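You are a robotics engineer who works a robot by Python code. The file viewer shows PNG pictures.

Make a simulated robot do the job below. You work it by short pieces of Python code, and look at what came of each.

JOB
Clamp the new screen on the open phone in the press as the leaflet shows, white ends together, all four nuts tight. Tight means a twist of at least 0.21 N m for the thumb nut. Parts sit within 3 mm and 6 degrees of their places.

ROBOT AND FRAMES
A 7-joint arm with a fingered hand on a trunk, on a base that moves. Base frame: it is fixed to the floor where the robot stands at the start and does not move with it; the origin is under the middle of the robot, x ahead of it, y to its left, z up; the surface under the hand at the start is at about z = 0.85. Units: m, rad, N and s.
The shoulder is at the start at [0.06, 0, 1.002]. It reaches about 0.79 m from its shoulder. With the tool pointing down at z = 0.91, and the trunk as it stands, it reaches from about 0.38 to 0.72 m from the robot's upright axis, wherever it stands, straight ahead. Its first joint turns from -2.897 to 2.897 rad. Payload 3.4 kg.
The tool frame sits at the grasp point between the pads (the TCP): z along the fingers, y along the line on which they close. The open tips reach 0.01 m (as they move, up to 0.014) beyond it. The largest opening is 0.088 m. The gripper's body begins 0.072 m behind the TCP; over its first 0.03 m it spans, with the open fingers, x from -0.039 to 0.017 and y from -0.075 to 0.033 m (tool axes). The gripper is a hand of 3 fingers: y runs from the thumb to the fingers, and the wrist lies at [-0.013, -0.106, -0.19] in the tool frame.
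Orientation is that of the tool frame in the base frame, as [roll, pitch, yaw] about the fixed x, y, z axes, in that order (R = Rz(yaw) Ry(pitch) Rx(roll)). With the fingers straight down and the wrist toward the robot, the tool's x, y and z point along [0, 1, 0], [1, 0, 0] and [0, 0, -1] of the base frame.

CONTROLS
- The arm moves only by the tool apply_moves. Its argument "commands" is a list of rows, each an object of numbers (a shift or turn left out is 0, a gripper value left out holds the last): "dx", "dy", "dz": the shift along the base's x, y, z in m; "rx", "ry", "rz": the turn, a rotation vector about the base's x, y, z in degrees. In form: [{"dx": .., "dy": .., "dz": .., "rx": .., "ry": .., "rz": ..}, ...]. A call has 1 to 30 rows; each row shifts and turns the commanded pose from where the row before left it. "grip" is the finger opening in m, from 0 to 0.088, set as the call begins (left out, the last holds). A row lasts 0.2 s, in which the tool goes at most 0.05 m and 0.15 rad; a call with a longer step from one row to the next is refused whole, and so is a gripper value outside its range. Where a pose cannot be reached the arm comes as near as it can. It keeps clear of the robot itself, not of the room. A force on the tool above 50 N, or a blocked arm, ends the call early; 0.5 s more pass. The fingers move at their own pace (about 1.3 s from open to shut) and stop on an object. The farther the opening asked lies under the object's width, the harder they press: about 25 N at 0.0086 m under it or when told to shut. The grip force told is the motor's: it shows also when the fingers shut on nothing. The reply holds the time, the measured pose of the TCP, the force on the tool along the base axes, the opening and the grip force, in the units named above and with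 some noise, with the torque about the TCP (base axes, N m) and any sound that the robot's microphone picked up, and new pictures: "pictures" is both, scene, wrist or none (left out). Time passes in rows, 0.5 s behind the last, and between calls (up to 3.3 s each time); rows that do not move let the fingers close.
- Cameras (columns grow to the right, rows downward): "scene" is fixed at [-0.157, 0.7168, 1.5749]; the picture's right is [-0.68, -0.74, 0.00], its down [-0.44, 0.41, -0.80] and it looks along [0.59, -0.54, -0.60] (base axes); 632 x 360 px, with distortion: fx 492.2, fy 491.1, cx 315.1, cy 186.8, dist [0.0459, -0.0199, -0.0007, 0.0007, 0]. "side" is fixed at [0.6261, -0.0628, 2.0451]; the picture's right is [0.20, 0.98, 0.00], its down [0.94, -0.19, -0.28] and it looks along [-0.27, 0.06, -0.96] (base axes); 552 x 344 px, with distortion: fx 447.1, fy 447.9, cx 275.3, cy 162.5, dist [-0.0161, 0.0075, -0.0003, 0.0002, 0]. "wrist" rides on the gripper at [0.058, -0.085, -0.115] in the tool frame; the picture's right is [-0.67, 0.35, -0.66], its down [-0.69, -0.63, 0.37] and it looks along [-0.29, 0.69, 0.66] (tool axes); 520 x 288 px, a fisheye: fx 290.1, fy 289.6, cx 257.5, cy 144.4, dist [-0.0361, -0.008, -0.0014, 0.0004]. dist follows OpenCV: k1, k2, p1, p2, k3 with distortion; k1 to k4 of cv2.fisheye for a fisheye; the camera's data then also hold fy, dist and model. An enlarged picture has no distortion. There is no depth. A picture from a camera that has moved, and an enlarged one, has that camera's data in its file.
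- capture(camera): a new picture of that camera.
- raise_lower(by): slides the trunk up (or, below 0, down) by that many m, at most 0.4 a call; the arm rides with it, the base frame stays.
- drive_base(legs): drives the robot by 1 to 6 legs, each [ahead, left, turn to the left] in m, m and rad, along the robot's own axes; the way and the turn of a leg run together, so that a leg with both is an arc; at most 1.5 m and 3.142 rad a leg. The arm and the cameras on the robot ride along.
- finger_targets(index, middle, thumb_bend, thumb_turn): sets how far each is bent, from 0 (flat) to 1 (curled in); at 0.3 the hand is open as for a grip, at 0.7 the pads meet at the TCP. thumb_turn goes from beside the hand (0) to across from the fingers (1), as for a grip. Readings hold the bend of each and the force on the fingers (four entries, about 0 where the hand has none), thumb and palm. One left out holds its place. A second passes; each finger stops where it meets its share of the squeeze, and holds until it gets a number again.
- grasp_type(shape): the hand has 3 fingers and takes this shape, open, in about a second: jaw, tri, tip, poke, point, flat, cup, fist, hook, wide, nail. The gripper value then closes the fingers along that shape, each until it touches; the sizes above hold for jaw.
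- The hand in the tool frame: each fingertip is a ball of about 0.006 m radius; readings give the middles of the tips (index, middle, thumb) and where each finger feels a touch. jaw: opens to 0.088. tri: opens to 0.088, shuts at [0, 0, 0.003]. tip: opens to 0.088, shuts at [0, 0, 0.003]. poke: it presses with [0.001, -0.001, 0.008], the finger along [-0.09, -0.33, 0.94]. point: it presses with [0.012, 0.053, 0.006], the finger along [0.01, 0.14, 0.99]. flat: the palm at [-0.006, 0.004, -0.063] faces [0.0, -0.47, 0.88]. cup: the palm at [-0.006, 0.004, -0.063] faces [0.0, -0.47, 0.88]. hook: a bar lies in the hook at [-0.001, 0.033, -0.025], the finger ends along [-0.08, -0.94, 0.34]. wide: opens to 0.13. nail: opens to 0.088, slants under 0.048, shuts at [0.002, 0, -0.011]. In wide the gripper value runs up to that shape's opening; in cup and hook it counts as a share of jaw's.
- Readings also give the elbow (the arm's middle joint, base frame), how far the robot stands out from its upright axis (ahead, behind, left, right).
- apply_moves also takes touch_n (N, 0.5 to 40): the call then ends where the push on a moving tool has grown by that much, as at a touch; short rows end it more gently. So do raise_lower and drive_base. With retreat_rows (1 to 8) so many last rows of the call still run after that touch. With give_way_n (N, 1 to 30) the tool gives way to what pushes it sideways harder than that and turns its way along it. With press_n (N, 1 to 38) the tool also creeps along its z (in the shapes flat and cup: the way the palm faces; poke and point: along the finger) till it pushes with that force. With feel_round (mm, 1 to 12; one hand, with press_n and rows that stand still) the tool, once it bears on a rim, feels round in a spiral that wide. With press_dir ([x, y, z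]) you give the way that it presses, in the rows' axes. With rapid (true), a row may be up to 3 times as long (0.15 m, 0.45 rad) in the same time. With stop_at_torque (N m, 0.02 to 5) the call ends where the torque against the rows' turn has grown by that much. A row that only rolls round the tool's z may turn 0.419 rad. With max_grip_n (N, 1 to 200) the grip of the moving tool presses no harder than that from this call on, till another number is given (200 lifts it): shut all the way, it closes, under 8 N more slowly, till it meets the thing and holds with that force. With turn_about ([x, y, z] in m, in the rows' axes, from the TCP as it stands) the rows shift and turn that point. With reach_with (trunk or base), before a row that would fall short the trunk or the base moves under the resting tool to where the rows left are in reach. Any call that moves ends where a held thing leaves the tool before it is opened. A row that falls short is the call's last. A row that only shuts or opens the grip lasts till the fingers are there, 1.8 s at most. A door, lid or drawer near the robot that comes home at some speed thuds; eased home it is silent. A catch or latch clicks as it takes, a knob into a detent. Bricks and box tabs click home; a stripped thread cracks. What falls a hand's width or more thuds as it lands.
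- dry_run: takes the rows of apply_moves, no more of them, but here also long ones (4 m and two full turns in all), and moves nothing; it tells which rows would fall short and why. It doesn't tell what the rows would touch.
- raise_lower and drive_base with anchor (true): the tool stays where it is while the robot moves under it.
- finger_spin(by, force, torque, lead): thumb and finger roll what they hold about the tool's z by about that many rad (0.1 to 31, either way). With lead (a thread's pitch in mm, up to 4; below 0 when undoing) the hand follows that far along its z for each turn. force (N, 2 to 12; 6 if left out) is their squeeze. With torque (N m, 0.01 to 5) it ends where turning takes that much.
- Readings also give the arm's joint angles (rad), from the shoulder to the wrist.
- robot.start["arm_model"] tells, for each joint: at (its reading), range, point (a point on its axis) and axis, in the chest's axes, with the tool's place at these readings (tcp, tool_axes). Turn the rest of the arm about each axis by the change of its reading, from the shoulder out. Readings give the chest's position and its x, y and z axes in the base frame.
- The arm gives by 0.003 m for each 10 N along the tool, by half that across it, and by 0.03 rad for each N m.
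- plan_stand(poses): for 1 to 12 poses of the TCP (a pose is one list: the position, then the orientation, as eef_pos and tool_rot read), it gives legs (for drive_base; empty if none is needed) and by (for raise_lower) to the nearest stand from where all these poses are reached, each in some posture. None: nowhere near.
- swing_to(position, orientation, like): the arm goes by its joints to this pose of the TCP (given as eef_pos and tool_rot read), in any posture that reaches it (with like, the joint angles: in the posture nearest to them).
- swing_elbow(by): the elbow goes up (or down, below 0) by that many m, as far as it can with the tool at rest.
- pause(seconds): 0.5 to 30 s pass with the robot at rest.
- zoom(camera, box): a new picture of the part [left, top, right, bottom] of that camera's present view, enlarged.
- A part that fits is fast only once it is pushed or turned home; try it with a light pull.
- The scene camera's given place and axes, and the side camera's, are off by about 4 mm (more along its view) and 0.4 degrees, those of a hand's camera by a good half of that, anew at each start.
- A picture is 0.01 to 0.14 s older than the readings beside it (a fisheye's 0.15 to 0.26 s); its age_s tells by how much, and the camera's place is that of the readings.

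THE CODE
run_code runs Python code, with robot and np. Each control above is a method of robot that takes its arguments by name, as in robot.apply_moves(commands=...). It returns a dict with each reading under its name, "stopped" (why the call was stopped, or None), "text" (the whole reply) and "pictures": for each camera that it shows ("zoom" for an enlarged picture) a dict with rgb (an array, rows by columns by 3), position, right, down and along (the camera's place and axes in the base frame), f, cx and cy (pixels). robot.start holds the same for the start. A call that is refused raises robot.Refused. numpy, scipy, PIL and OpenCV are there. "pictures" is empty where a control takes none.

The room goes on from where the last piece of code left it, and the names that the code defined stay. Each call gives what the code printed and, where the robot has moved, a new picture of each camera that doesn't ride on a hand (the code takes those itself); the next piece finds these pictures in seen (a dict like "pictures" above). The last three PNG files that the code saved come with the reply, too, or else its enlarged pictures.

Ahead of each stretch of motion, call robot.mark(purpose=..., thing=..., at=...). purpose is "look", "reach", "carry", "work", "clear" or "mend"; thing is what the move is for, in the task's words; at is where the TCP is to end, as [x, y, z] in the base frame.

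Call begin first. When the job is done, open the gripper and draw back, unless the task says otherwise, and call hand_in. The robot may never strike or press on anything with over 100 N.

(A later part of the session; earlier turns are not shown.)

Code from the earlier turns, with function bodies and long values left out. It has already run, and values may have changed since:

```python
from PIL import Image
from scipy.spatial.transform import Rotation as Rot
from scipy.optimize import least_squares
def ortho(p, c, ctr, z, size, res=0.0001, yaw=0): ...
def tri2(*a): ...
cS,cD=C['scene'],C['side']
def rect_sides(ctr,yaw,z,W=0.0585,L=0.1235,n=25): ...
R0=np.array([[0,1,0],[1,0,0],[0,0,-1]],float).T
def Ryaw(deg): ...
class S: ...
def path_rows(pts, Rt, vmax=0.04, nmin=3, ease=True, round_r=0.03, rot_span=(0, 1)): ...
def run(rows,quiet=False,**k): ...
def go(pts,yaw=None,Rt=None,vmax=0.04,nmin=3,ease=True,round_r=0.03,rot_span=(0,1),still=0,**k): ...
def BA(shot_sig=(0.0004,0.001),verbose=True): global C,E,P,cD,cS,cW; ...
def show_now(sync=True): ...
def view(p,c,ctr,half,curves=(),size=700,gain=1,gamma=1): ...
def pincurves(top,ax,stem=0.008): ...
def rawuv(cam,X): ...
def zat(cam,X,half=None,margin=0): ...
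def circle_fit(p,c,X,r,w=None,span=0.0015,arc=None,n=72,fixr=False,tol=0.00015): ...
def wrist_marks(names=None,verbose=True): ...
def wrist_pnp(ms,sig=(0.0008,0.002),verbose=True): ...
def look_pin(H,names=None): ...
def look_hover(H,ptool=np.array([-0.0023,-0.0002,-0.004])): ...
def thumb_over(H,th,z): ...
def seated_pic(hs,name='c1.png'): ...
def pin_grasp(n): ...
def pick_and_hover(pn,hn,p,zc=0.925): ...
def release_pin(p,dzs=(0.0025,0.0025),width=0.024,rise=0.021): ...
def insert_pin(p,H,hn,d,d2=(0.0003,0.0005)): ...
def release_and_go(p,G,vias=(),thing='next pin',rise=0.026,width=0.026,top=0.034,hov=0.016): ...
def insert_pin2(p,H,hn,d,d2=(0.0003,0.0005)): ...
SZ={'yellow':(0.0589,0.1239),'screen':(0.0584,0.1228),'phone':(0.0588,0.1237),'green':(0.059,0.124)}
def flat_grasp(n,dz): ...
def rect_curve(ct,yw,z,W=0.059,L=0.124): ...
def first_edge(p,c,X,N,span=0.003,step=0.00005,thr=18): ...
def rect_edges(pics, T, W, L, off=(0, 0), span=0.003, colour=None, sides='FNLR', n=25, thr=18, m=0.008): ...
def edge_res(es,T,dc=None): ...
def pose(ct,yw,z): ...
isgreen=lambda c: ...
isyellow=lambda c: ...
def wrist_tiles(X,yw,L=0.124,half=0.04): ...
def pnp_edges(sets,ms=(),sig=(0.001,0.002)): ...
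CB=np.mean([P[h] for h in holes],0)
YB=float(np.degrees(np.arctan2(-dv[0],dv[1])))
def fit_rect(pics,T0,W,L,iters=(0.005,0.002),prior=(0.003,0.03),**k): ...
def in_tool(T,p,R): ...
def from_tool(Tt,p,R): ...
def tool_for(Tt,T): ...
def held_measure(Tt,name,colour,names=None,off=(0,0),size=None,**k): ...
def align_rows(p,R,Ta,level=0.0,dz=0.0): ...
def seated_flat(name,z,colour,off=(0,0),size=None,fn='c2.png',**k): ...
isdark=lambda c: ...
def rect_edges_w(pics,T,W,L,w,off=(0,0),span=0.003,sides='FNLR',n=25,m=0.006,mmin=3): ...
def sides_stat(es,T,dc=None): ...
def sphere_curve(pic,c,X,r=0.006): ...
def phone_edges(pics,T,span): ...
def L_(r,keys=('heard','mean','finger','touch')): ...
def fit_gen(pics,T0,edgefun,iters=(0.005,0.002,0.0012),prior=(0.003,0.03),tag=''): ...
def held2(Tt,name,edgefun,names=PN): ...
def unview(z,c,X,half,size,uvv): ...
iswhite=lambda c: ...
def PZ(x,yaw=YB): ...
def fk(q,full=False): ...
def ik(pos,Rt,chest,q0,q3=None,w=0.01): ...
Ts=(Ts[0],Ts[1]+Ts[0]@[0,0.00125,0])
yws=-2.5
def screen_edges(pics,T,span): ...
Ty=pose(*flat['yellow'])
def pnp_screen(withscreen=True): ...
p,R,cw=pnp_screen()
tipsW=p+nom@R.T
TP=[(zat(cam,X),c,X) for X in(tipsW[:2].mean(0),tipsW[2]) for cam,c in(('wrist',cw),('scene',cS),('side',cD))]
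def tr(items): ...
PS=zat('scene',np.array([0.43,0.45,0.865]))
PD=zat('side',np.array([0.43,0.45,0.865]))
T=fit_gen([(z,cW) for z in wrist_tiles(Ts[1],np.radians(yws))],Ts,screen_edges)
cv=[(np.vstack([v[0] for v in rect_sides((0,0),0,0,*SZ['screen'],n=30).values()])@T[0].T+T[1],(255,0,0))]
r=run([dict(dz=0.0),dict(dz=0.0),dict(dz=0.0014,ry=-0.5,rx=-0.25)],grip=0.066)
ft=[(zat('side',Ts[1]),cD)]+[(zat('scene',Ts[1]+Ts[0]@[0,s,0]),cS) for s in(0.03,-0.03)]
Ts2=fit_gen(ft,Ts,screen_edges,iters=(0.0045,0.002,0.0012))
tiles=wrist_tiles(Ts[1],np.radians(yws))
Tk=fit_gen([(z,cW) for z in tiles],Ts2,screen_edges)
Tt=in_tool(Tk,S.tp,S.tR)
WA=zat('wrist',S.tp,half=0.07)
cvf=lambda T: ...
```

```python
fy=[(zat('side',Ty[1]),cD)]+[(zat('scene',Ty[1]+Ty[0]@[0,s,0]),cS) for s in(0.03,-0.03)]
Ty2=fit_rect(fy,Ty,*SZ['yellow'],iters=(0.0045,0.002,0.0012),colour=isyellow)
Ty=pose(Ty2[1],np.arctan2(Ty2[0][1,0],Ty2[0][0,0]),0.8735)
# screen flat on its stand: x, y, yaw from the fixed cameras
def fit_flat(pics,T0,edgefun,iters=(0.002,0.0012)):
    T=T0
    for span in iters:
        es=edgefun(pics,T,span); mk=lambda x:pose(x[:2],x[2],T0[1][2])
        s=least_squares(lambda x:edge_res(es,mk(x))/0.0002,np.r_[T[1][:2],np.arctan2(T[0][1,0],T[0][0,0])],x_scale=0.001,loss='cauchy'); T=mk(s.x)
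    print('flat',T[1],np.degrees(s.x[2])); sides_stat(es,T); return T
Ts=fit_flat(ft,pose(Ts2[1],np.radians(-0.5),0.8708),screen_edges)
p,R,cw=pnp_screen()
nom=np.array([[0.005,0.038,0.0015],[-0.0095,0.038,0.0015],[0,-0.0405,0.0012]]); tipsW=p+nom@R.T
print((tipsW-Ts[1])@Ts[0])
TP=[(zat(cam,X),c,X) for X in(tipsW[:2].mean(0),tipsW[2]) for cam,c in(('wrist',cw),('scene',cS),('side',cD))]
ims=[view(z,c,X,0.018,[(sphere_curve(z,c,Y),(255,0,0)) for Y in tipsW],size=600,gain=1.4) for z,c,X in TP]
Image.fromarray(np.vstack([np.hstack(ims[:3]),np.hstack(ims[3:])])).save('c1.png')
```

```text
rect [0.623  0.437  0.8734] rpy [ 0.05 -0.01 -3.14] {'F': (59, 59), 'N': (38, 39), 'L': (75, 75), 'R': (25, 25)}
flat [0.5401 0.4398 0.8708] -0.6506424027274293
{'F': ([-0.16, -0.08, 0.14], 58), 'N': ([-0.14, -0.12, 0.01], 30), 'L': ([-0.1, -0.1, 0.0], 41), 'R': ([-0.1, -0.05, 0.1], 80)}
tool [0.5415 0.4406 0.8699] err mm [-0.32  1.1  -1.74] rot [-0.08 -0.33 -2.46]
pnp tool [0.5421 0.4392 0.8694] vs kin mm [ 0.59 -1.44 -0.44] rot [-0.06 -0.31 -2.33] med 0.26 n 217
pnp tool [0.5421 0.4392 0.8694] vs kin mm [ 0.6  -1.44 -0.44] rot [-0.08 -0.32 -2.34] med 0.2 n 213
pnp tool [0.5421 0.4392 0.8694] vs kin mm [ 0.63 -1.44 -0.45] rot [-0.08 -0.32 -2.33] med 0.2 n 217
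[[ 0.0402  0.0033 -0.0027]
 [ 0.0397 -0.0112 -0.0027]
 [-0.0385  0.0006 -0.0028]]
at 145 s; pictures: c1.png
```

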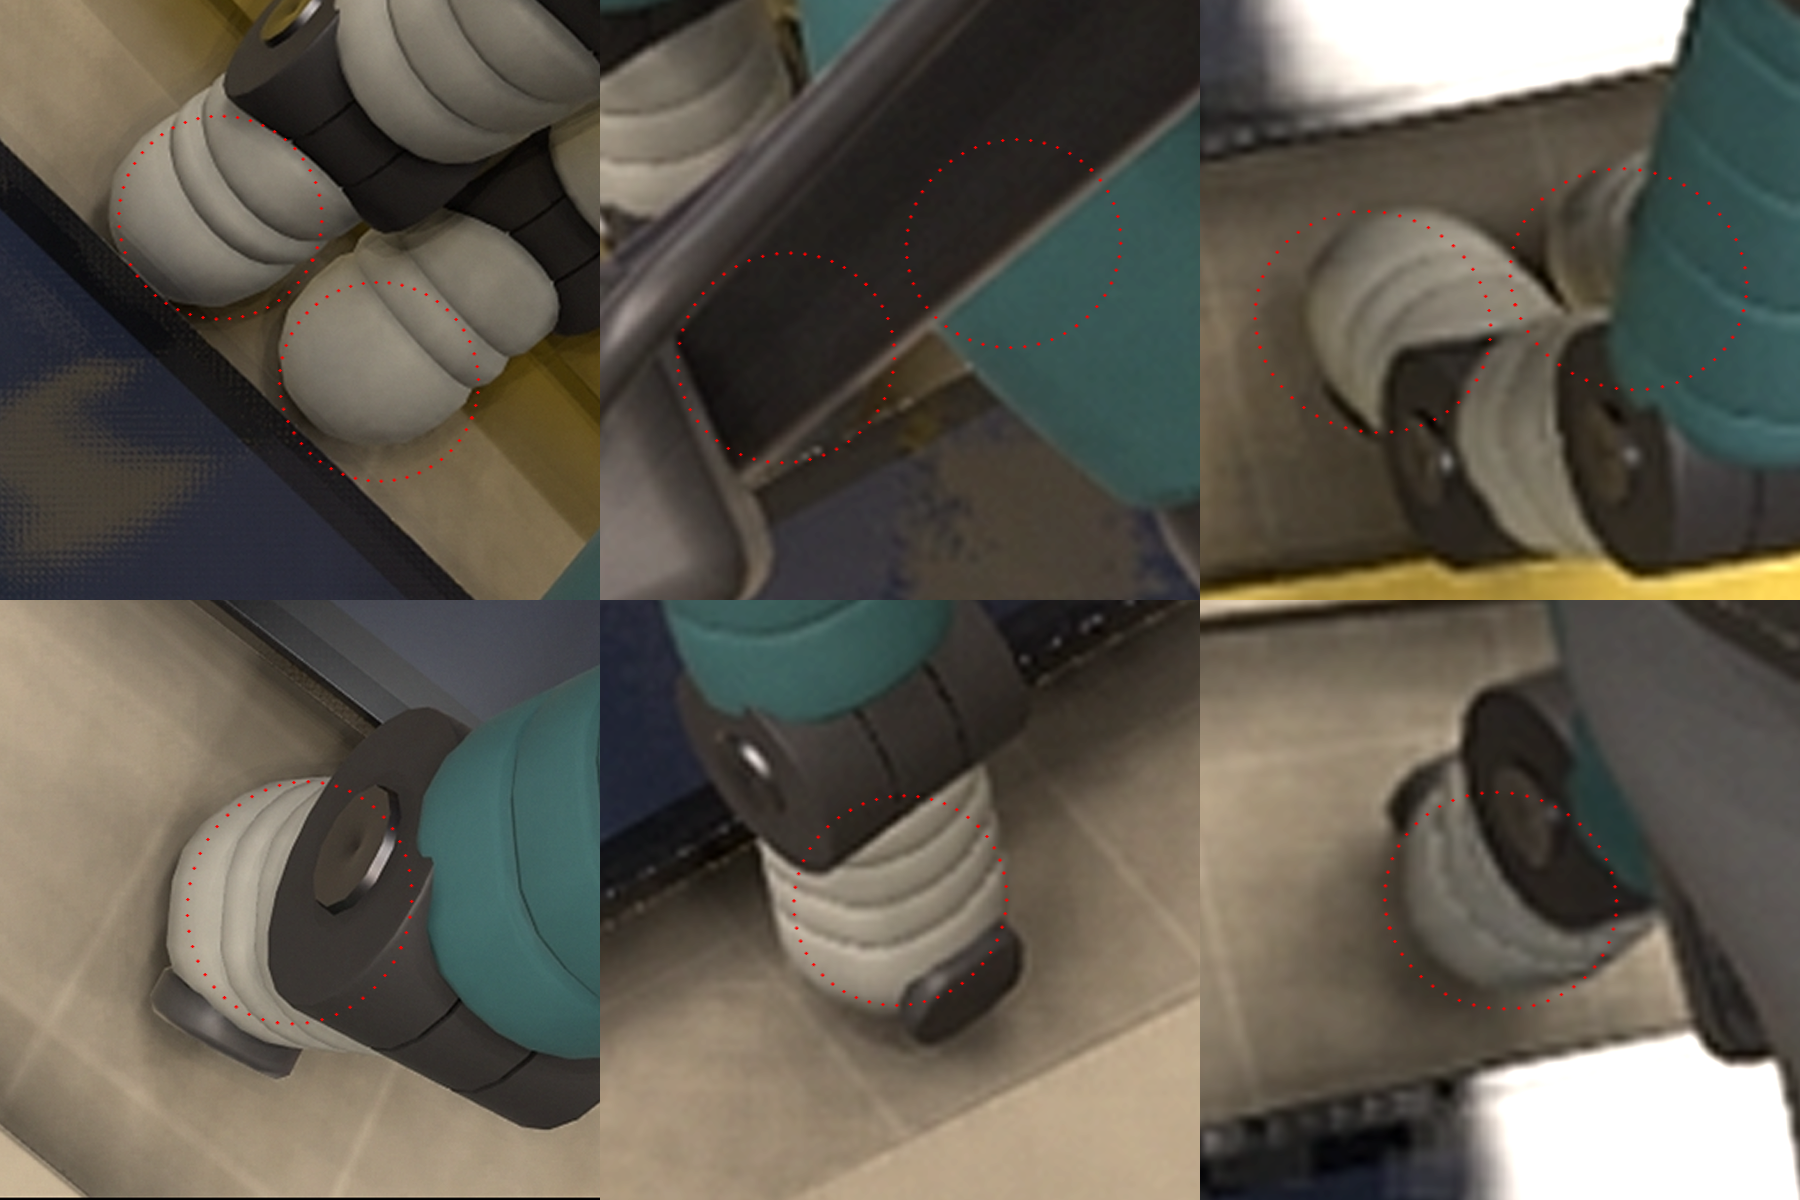

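```python
S.p=p.copy(); S.R=R.copy()
Rg=Rot.from_euler('y',-0.7,degrees=True).as_matrix()@Ryaw(-0.8)
r=go([0.5410,0.4398,p[2]+0.0023],Rt=Rg,nmin=2,ease=False)
p,R,cw=pnp_screen()
Tk=fit_gen([(z,cW) for z in wrist_tiles(Ts[1],0)],Ts,screen_edges); Tt=in_tool(Tk,S.tp,S.tR); print('screen in tool',Tt[1],Rot.from_matrix(R0@Tt[0]).as_euler('xyz',degrees=True))
print('by pnp',in_tool(Ts,p,R)[1])
```

```text
t 146.0 pos [0.5408, 0.4411, 0.8724] cmd [0.541  0.4398 0.8717] rot [ 0.11 -0.72 -0.79] F [-0.5, 0.8, 0.9] T [-0.01, 0.0, 0.0] w 0.0658 gf 0.1 stop None
tool [0.5394 0.4409 0.8727] err mm [-1.61  1.1   0.94] rot [ 0.09 -0.84 -1.05]
pnp tool [0.5412 0.4408 0.8713] vs kin mm [ 1.82 -0.08 -1.34] rot [ 0.08 -0.56 -1.37] med 0.22 n 221
pnp tool [0.5412 0.4408 0.8713] vs kin mm [ 1.86 -0.09 -1.39] rot [ 0.06 -0.58 -1.36] med 0.21 n 214
pnp tool [0.5412 0.4408 0.8713] vs kin mm [ 1.86 -0.09 -1.36] rot [ 0.06 -0.57 -1.37] med 0.21 n 217
 fit [0.5381 0.44   0.8723] rpy [ 0.19 -0.25 -0.19] {'F': (46, 46), 'N': (15, 15), 'L': (15, 15), 'R': (46, 46)}
screen in tool [-0.0009 -0.0012  0.0003] [0.1078 0.5918 0.8609]
by pnp [-0.001  -0.0011  0.0005]
at 146 s; pictures: scene, side, 938_zoom.png, 939_zoom.png, 940_zoom.png
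```

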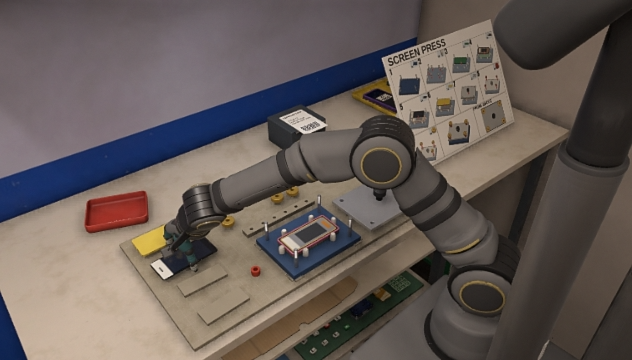

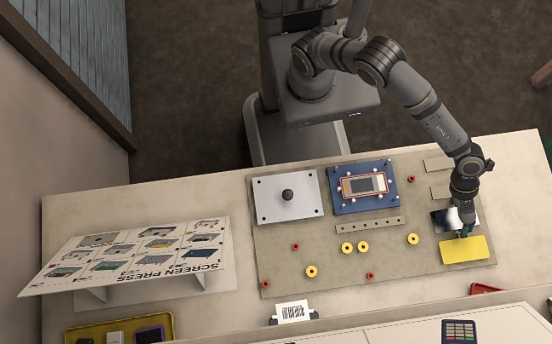

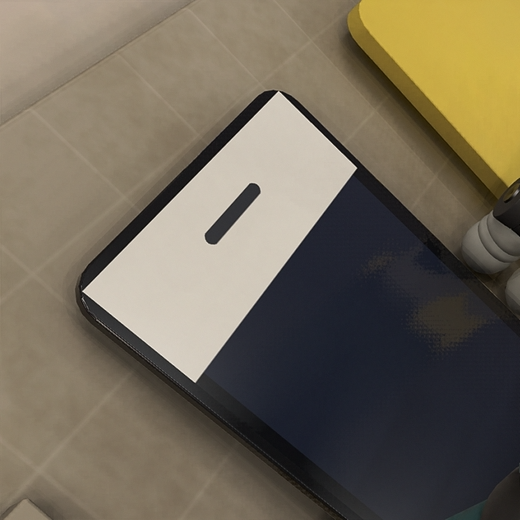

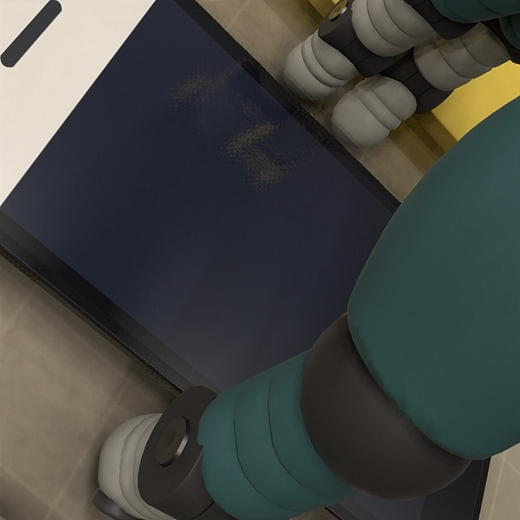

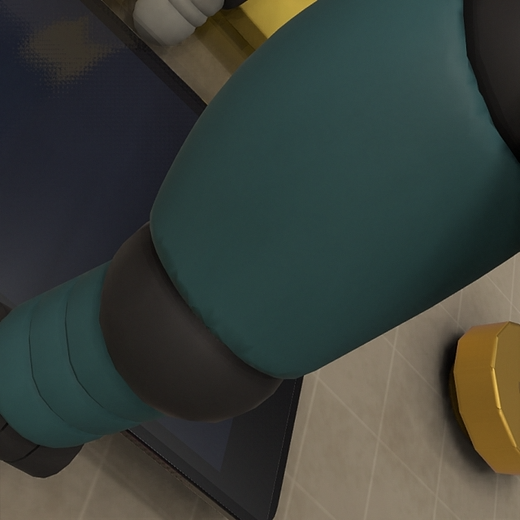

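```python
robot.mark(purpose='reach',thing='new screen',at=[0.541,0.44,0.8717])
S.p=p.copy(); S.R=R.copy()
r=run([dict(dz=0.0004)],grip=0.04,max_grip_n=4); L_(r)
show_now(False)
T=fit_gen([(z,cW) for z in wrist_tiles(Ts[1],0)],Ts,screen_edges)
Tt=in_tool(T,S.tp,S.tR); print(Tt[1],Rot.from_matrix(R0@Tt[0]).as_euler('xyz',degrees=True))
WA=zat('wrist',S.tp,half=0.07)
Image.fromarray(np.hstack([view(WA,cW,S.tp,0.07,cvf(T),size=800),view(zat('scene',T[1]),cS,T[1]-[0.02,0,0],0.03,size=800,gain=1.3)])).save('c1.png')
```

```text
t 147.1 pos [0.5403, 0.4413, 0.8753] cmd [0.5412 0.4408 0.8717] rot [ 0.11 -0.72 -0.79] F [-0.4, 0.8, 1.7] T [0.0, 0.0, -0.01] w 0.0541 gf 4.6 stop None
['finger forces: [2.1, 1.3, 0.0, 0.0, 3.1, 0.0]', 'fingertips: [[0.0049, 0.0332, 0.0033], [-0.0096, 0.0338, 0.0026], [-0.0003, -0.0337, 0.0022]]', 'touch: [[0.0058, 0.0292, 0.0049], [-0.0086, 0.0285, 0.0052], [0.0007, -0.0301, 0.0048]]']
tool [0.5423 0.4418 0.8733] err mm [1.01 1.02 1.64] rot [ 0.15 -0.8  -0.92]
 fit [0.54   0.4408 0.871 ] rpy [ 0.09 -0.14  0.04] {'F': (42, 48), 'N': (15, 15), 'L': (15, 15), 'R': (48, 50)}
[-0.0011 -0.0023  0.0023] [-0.0505  0.6601  0.9603]
at 147 s; pictures: scene, side, c1.png
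```

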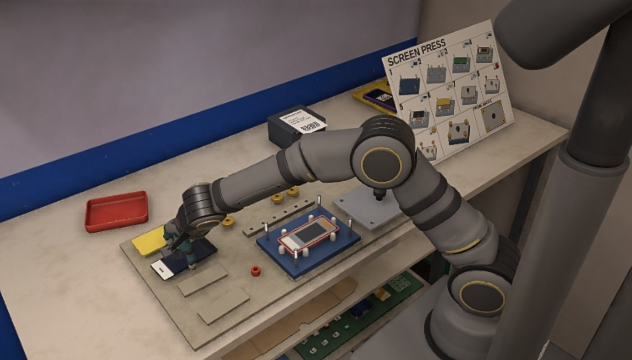

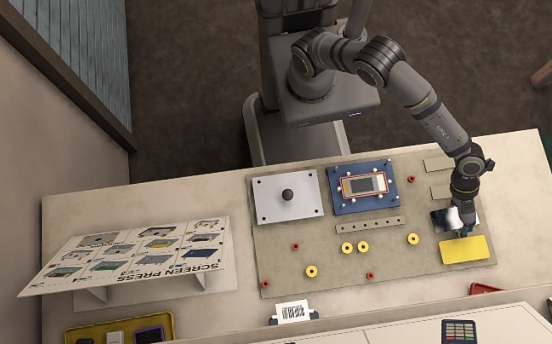

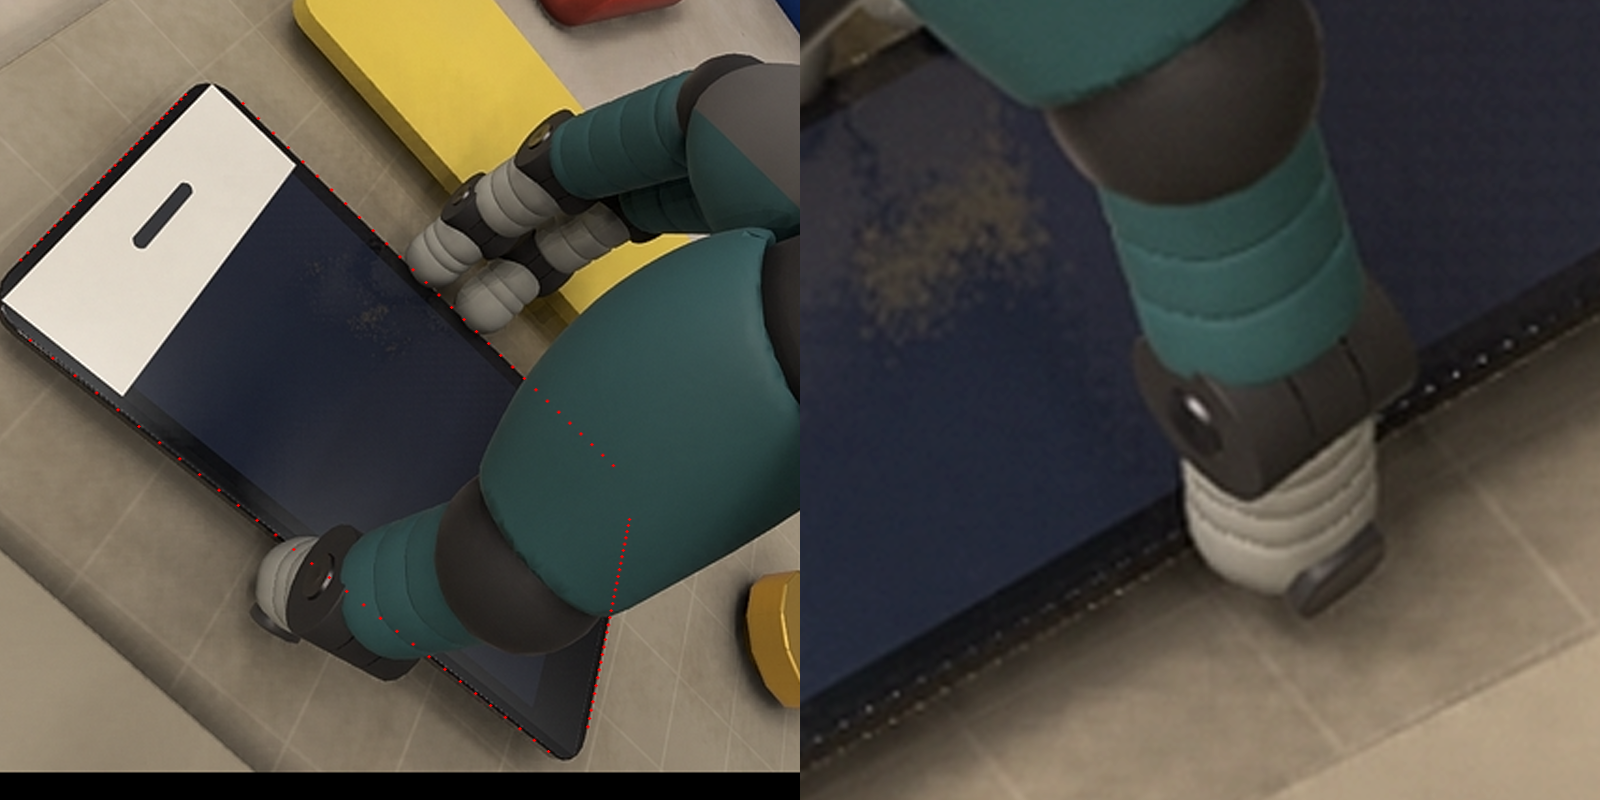

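```python
r=run([dict(dz=-0.001),dict(dz=-0.001),dict(dz=0.0)]); L_(r)
show_now(False)
T=fit_gen([(z,cW) for z in wrist_tiles(Ts[1],0)],Ts,screen_edges)
Tt=in_tool(T,S.tp,S.tR); print(Tt[1],Rot.from_matrix(R0@Tt[0]).as_euler('xyz',degrees=True))
WA=zat('wrist',S.tp,half=0.07)
Image.fromarray(np.hstack([view(WA,cW,S.tp,0.07,cvf(T),size=800),view(zat('scene',T[1]),cS,Ts[1]-[0.02,0,0],0.03,size=800,gain=1.3)])).save('c1.png')
```

```text
t 147.9 pos [0.5408, 0.4406, 0.8737] cmd [0.5412 0.4408 0.8697] rot [ 0.16 -0.78 -1.02] F [-0.3, 1.1, 4.0] T [-0.01, 0.0, 0.01] w 0.0542 gf 3.7 stop None
['finger forces: [3.0, 1.9, 0.1, 0.0, 4.6, 0.0]', 'fingertips: [[0.0049, 0.0332, 0.0033], [-0.0096, 0.0338, 0.0026], [-0.0003, -0.0337, 0.0022]]', 'touch: [[0.0053, 0.0288, 0.0042], [-0.0095, 0.0299, 0.0041], [0.0006, -0.0299, 0.0041]]']
tool [0.5408 0.4405 0.8729] err mm [-0.44 -0.27  3.17] rot [ 0.14 -0.88 -1.02]
 fit [0.5384 0.4397 0.8709] rpy [ 0.15 -0.1  -0.06] {'F': (42, 47), 'N': (15, 15), 'L': (15, 15), 'R': (47, 49)}
[-0.0009 -0.0024  0.0019] [0.0244 0.7858 0.9673]
at 148 s; pictures: scene, side, c1.png
```

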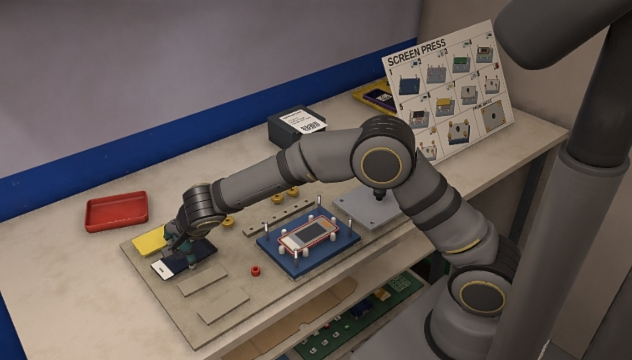

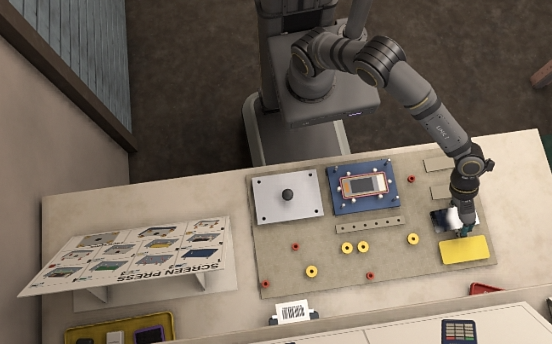

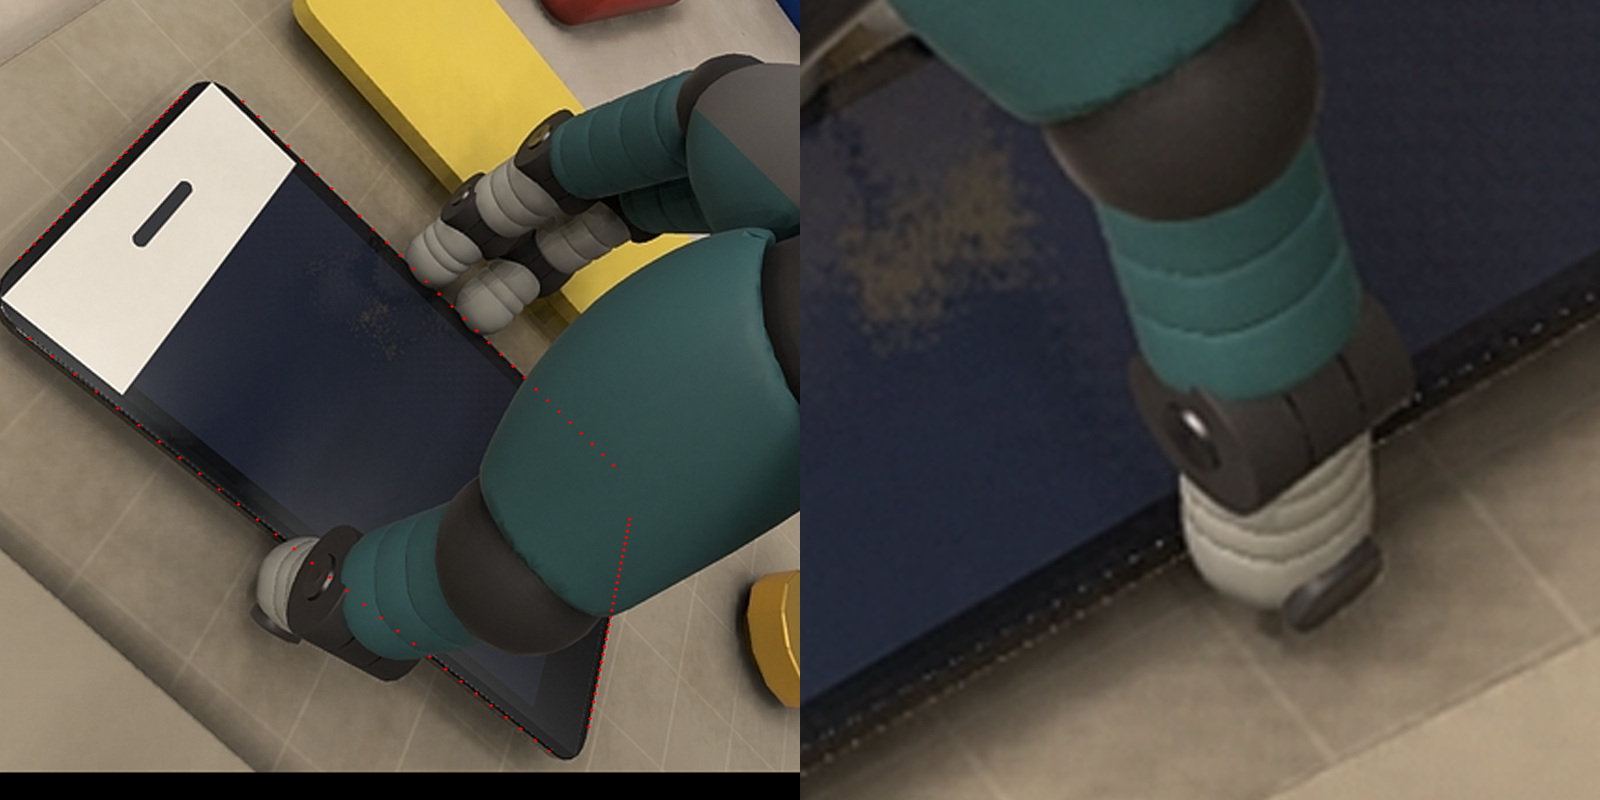

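```python
def screen_in_tool():
    show_now(False)
    T=fit_gen([(z,cW) for z in wrist_tiles(Ts[1],0)],Ts,screen_edges)
    Tt=in_tool(T,S.tp,S.tR); print('screen in tool',Tt[1],Rot.from_matrix(R0@Tt[0]).as_euler('xyz',degrees=True)); return T,Tt
r=run([dict(dz=0.0)],grip=0.062); L_(r)
T,Tt=screen_in_tool()
WA=zat('wrist',S.tp,half=0.07)
Image.fromarray(np.hstack([view(WA,cW,S.tp,0.07,cvf(T),size=800),view(zat('scene',T[1]),cS,Ts[1]-[0.02,0,0],0.03,size=800,gain=1.3)])).save('c1.png')
```

```text
t 148.8 pos [0.5414, 0.4404, 0.8713] cmd [0.5412 0.4408 0.8697] rot [ 0.11 -0.61 -0.91] F [0.8, 0.1, 0.0] T [0.0, 0.02, -0.01] w 0.0609 gf 0.1 stop None
['mean force: [-0.07, 0.39, 1.45]', 'finger forces: [0.0, 0.0, 0.0, 0.0, 0.1, 0.0]', 'fingertips: [[0.0059, 0.0367, 0.0031], [-0.0088, 0.0363, 0.0028], [-0.0004, -0.0358, 0.0016]]']
tool [0.5405 0.4408 0.8706] err mm [-0.71 -0.02  0.88] rot [ 0.15 -0.63 -1.08]
 fit [0.5383 0.4404 0.871 ] rpy [ 0.15  0.04 -0.05] {'F': (44, 44), 'N': (15, 15), 'L': (15, 15), 'R': (47, 48)}
screen in tool [-0.0004 -0.0022 -0.0005] [0.0082 0.6683 1.0235]
at 149 s; pictures: scene, side, c1.png
```

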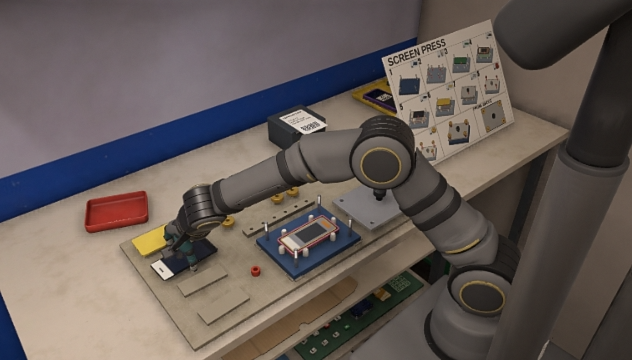

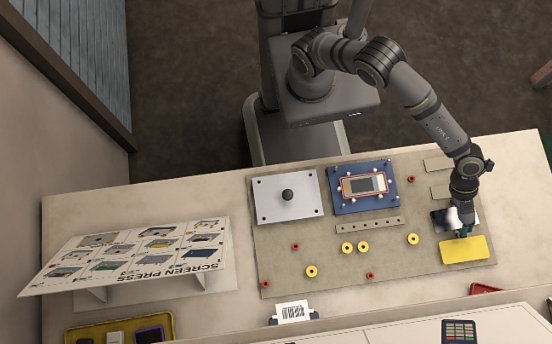

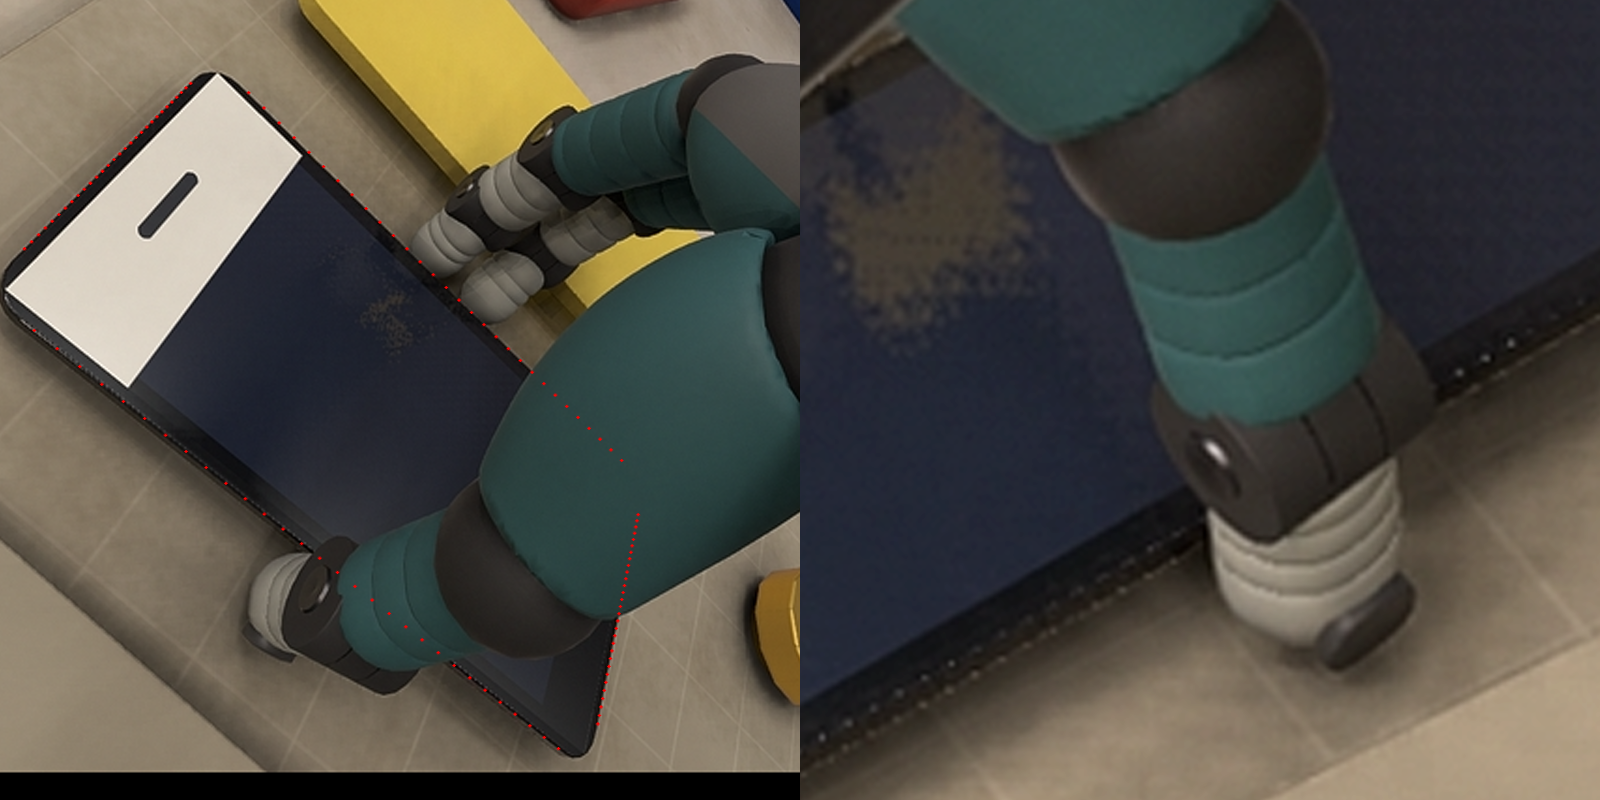

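```python
r=run([dict(dz=0.0)],grip=0.04,max_grip_n=3.5); L_(r)
T,Tt=screen_in_tool()
WA=zat('wrist',S.tp,half=0.07)
Image.fromarray(np.hstack([view(WA,cW,S.tp,0.07,cvf(T),size=800),view(zat('scene',T[1]),cS,Ts[1]-[0.02,0,0],0.03,size=800,gain=1.3)])).save('c1.png')
```

```text
t 149.7 pos [0.5415, 0.4406, 0.8714] cmd [0.5412 0.4408 0.8697] rot [ 0.11 -0.61 -0.91] F [-0.1, 0.5, 0.0] T [-0.02, -0.01, 0.03] w 0.0549 gf 3.4 stop None
['mean force: [0.01, -0.17, 0.35]', 'finger forces: [2.0, 1.3, 0.0, 0.1, 3.2, 0.1]', 'fingertips: [[0.0049, 0.0336, 0.0032], [-0.0082, 0.035, 0.0029], [0.0001, -0.0334, 0.002]]', 'touch: [[0.0042, 0.0298, 0.0034], [-0.009, 0.0302, 0.0034], [0.0, -0.0298, 0.0018]]']
tool [0.5406 0.4409 0.8708] err mm [-0.66  0.11  1.1 ] rot [ 0.16 -0.65 -1.07]
 fit [0.5387 0.4403 0.871 ] rpy [ 0.12  0.02 -0.26] {'F': (43, 48), 'N': (15, 15), 'L': (15, 15), 'R': (44, 47)}
screen in tool [-0.0006 -0.0019 -0.0002] [-0.0334  0.6727  0.8093]
at 150 s; pictures: scene, side, c1.png
```

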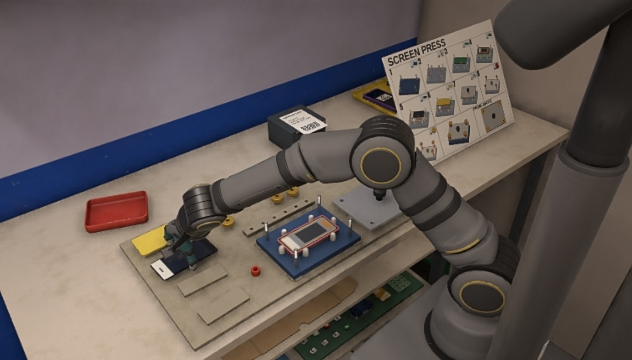

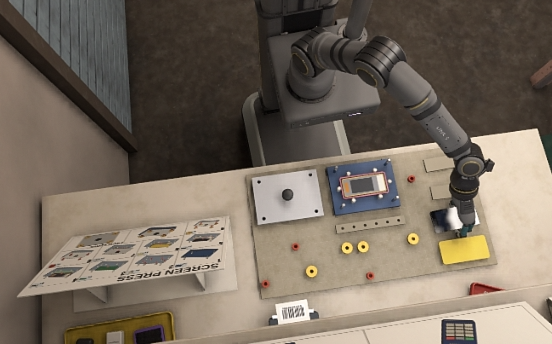

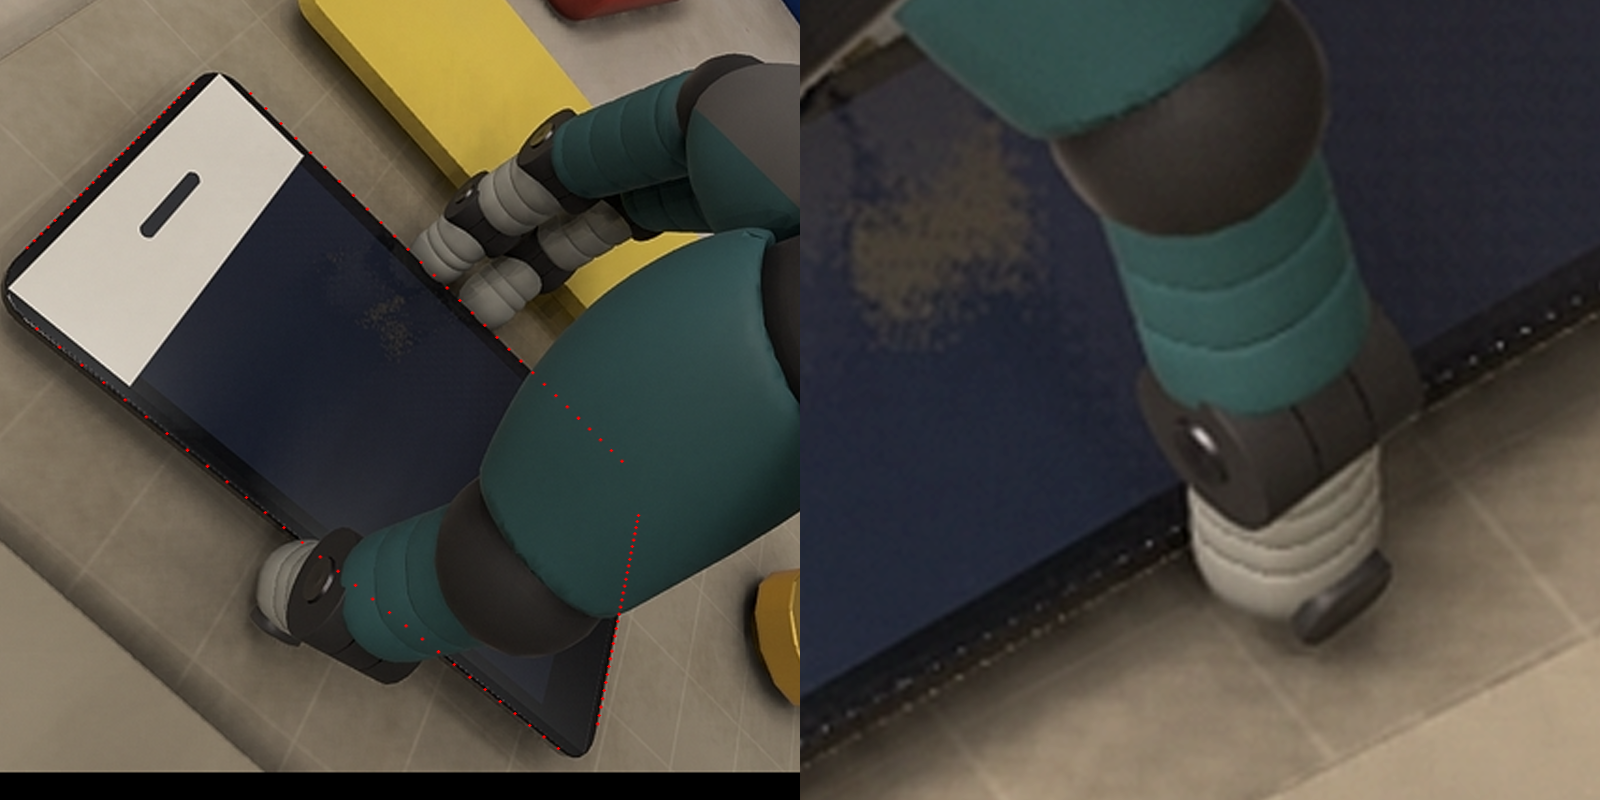

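```python
pT,RT=tool_for(Tt,pose(CB,np.radians(YB),0.9015)); print(pT,Rot.from_matrix(RT@R0.T).as_rotvec(degrees=True))
robot.mark(purpose='carry',thing='new screen onto the phone, white ends together',at=[pT[0],pT[1],0.891])
S.p=np.array([0.5412,0.4405,0.8703]); S.R=S.tR.copy()
r=run([dict(dz=0.002),dict(dz=0.004)]); L_(r)
show_now(False)
T=fit_gen([(z,cW) for z in wrist_tiles(Ts[1]+[0,0,0.005],0)],from_tool(Tt,S.tp,S.tR),screen_edges)
Tt=in_tool(T,S.tp,S.tR); print('screen in tool',Tt[1],Rot.from_matrix(R0@Tt[0]).as_euler('xyz',degrees=True))
print(robot.dry_run(commands=path_rows([S.p+[0,0,0.07],[pT[0],pT[1],0.946],pT],RT,vmax=0.035))['text'])
```

```text
[0.4096 0.2233 0.9013] [ 0.0172 -0.6735 -4.3802]
t 150.9 pos [0.5402, 0.4407, 0.8785] cmd [0.5412 0.4405 0.8763] rot [ 0.11 -0.61 -0.91] F [-0.7, 0.2, 1.2] T [0.0, 0.02, -0.02] w 0.0546 gf 3.5 stop None
['finger forces: [2.2, 1.3, 0.0, 0.0, 3.6, 0.0]', 'fingertips: [[0.0049, 0.0336, 0.0032], [-0.0093, 0.0338, 0.003], [0.0001, -0.0334, 0.002]]', 'touch: [[0.0047, 0.0293, 0.0032], [-0.0088, 0.0304, 0.003], [0.0001, -0.0285, 0.0027]]']
tool [0.5403 0.4413 0.8779] err mm [-0.92  0.83  1.59] rot [ 0.1  -0.8  -0.98]
 fit [0.5382 0.4407 0.8781] rpy [ 1.25 -0.11 -0.25] {'F': (42, 49), 'N': (15, 15), 'L': (15, 15), 'R': (46, 46)}
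screen in tool [-0.0006 -0.0021 -0.0002] [1.1606 0.6924 0.732 ]
every row is in reach
fingertips at the last pose, as now bent (base frame): [[0.443, 0.226, 0.9], [0.442, 0.212, 0.9], [0.374, 0.226, 0.9]]
at 151 s; pictures: scene, side, 976_zoom.png, 977_zoom.png, 978_zoom.png
```

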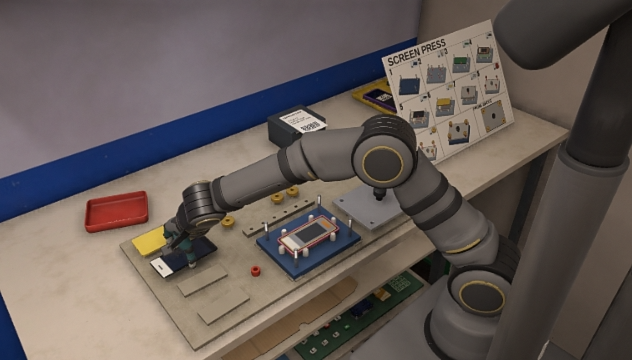

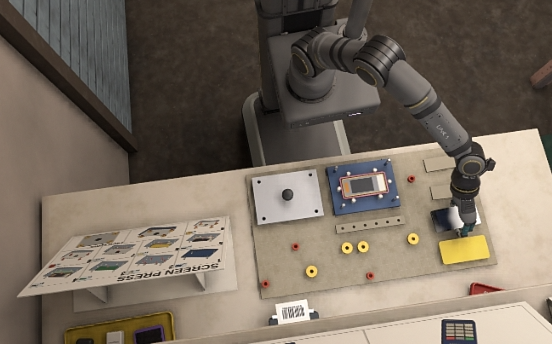

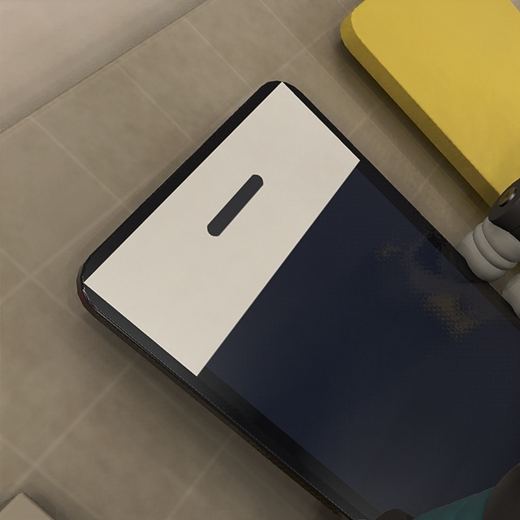

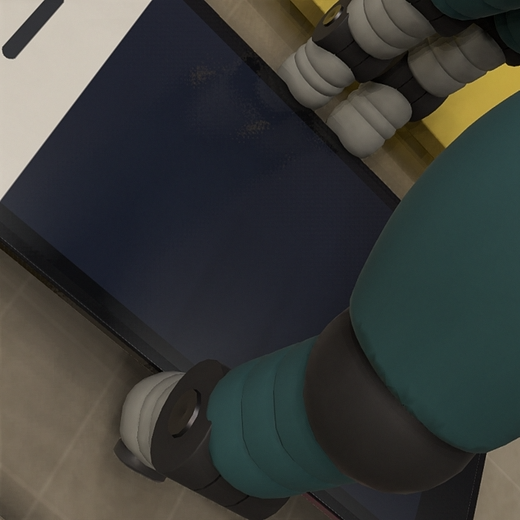

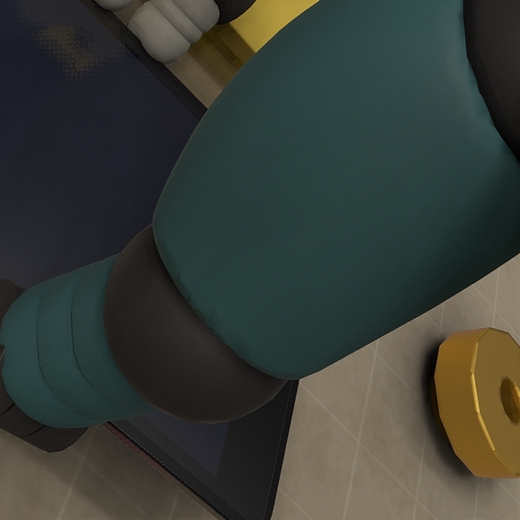

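```python
pT=pT+[0,0,0.001]
S.p=S.p+[0,0,0.001]
r=go([S.p+[0,0,0.07],[pT[0],pT[1],0.948],pT],Rt=RT,vmax=0.04,round_r=0.035,rot_span=(0.1,0.8)); L_(r)
show_now(False)
p,R,Tw,Tf=held2(Tt,'screen',screen_edges)
```

```text
t 153.8 pos [0.4075, 0.2238, 0.902] cmd [0.4096 0.2233 0.9023] rot [-0.25 -0.66 -3.88] F [-0.2, -0.9, -0.6] T [0.0, -0.01, -0.01] w 0.0547 gf 3.6 stop None
['finger forces: [2.1, 1.4, 0.1, 0.1, 3.5, 0.1]', 'fingertips: [[0.0049, 0.0336, 0.0032], [-0.0093, 0.0338, 0.003], [0.0001, -0.0334, 0.002]]', 'touch: [[0.0049, 0.0297, 0.003], [-0.0087, 0.0298, 0.0028], [-0.0001, -0.0288, 0.0017]]']
tool [0.407  0.2222 0.902 ] err mm [-2.64 -1.11 -0.27] rot [-0.3 -0.6 -4. ]
pnp n 3 tool [0.4084 0.2228 0.904 ] vs kin mm [1.41 0.6  2.  ] rot [-0.3  -0.67 -3.92] rms 0.7
wrist fit [0.4063 0.2222 0.9042] rpy [ 1.12 -0.01 -3.23] {'F': (43, 51), 'N': (15, 15), 'L': (15, 15), 'R': (47, 47)}
fixed fit [0.4065 0.222  0.9017] rpy [ 1.23  0.22 -3.17] {'F': (63, 76), 'N': (45, 45), 'L': (44, 45), 'R': (87, 89)}
vs pocket mm [-1.43 -0.55 29.21] yaw err 0.34
vs pocket mm [-1.21 -0.8  26.66] yaw err 0.4
at 154 s; pictures: scene, side, c1.png
```

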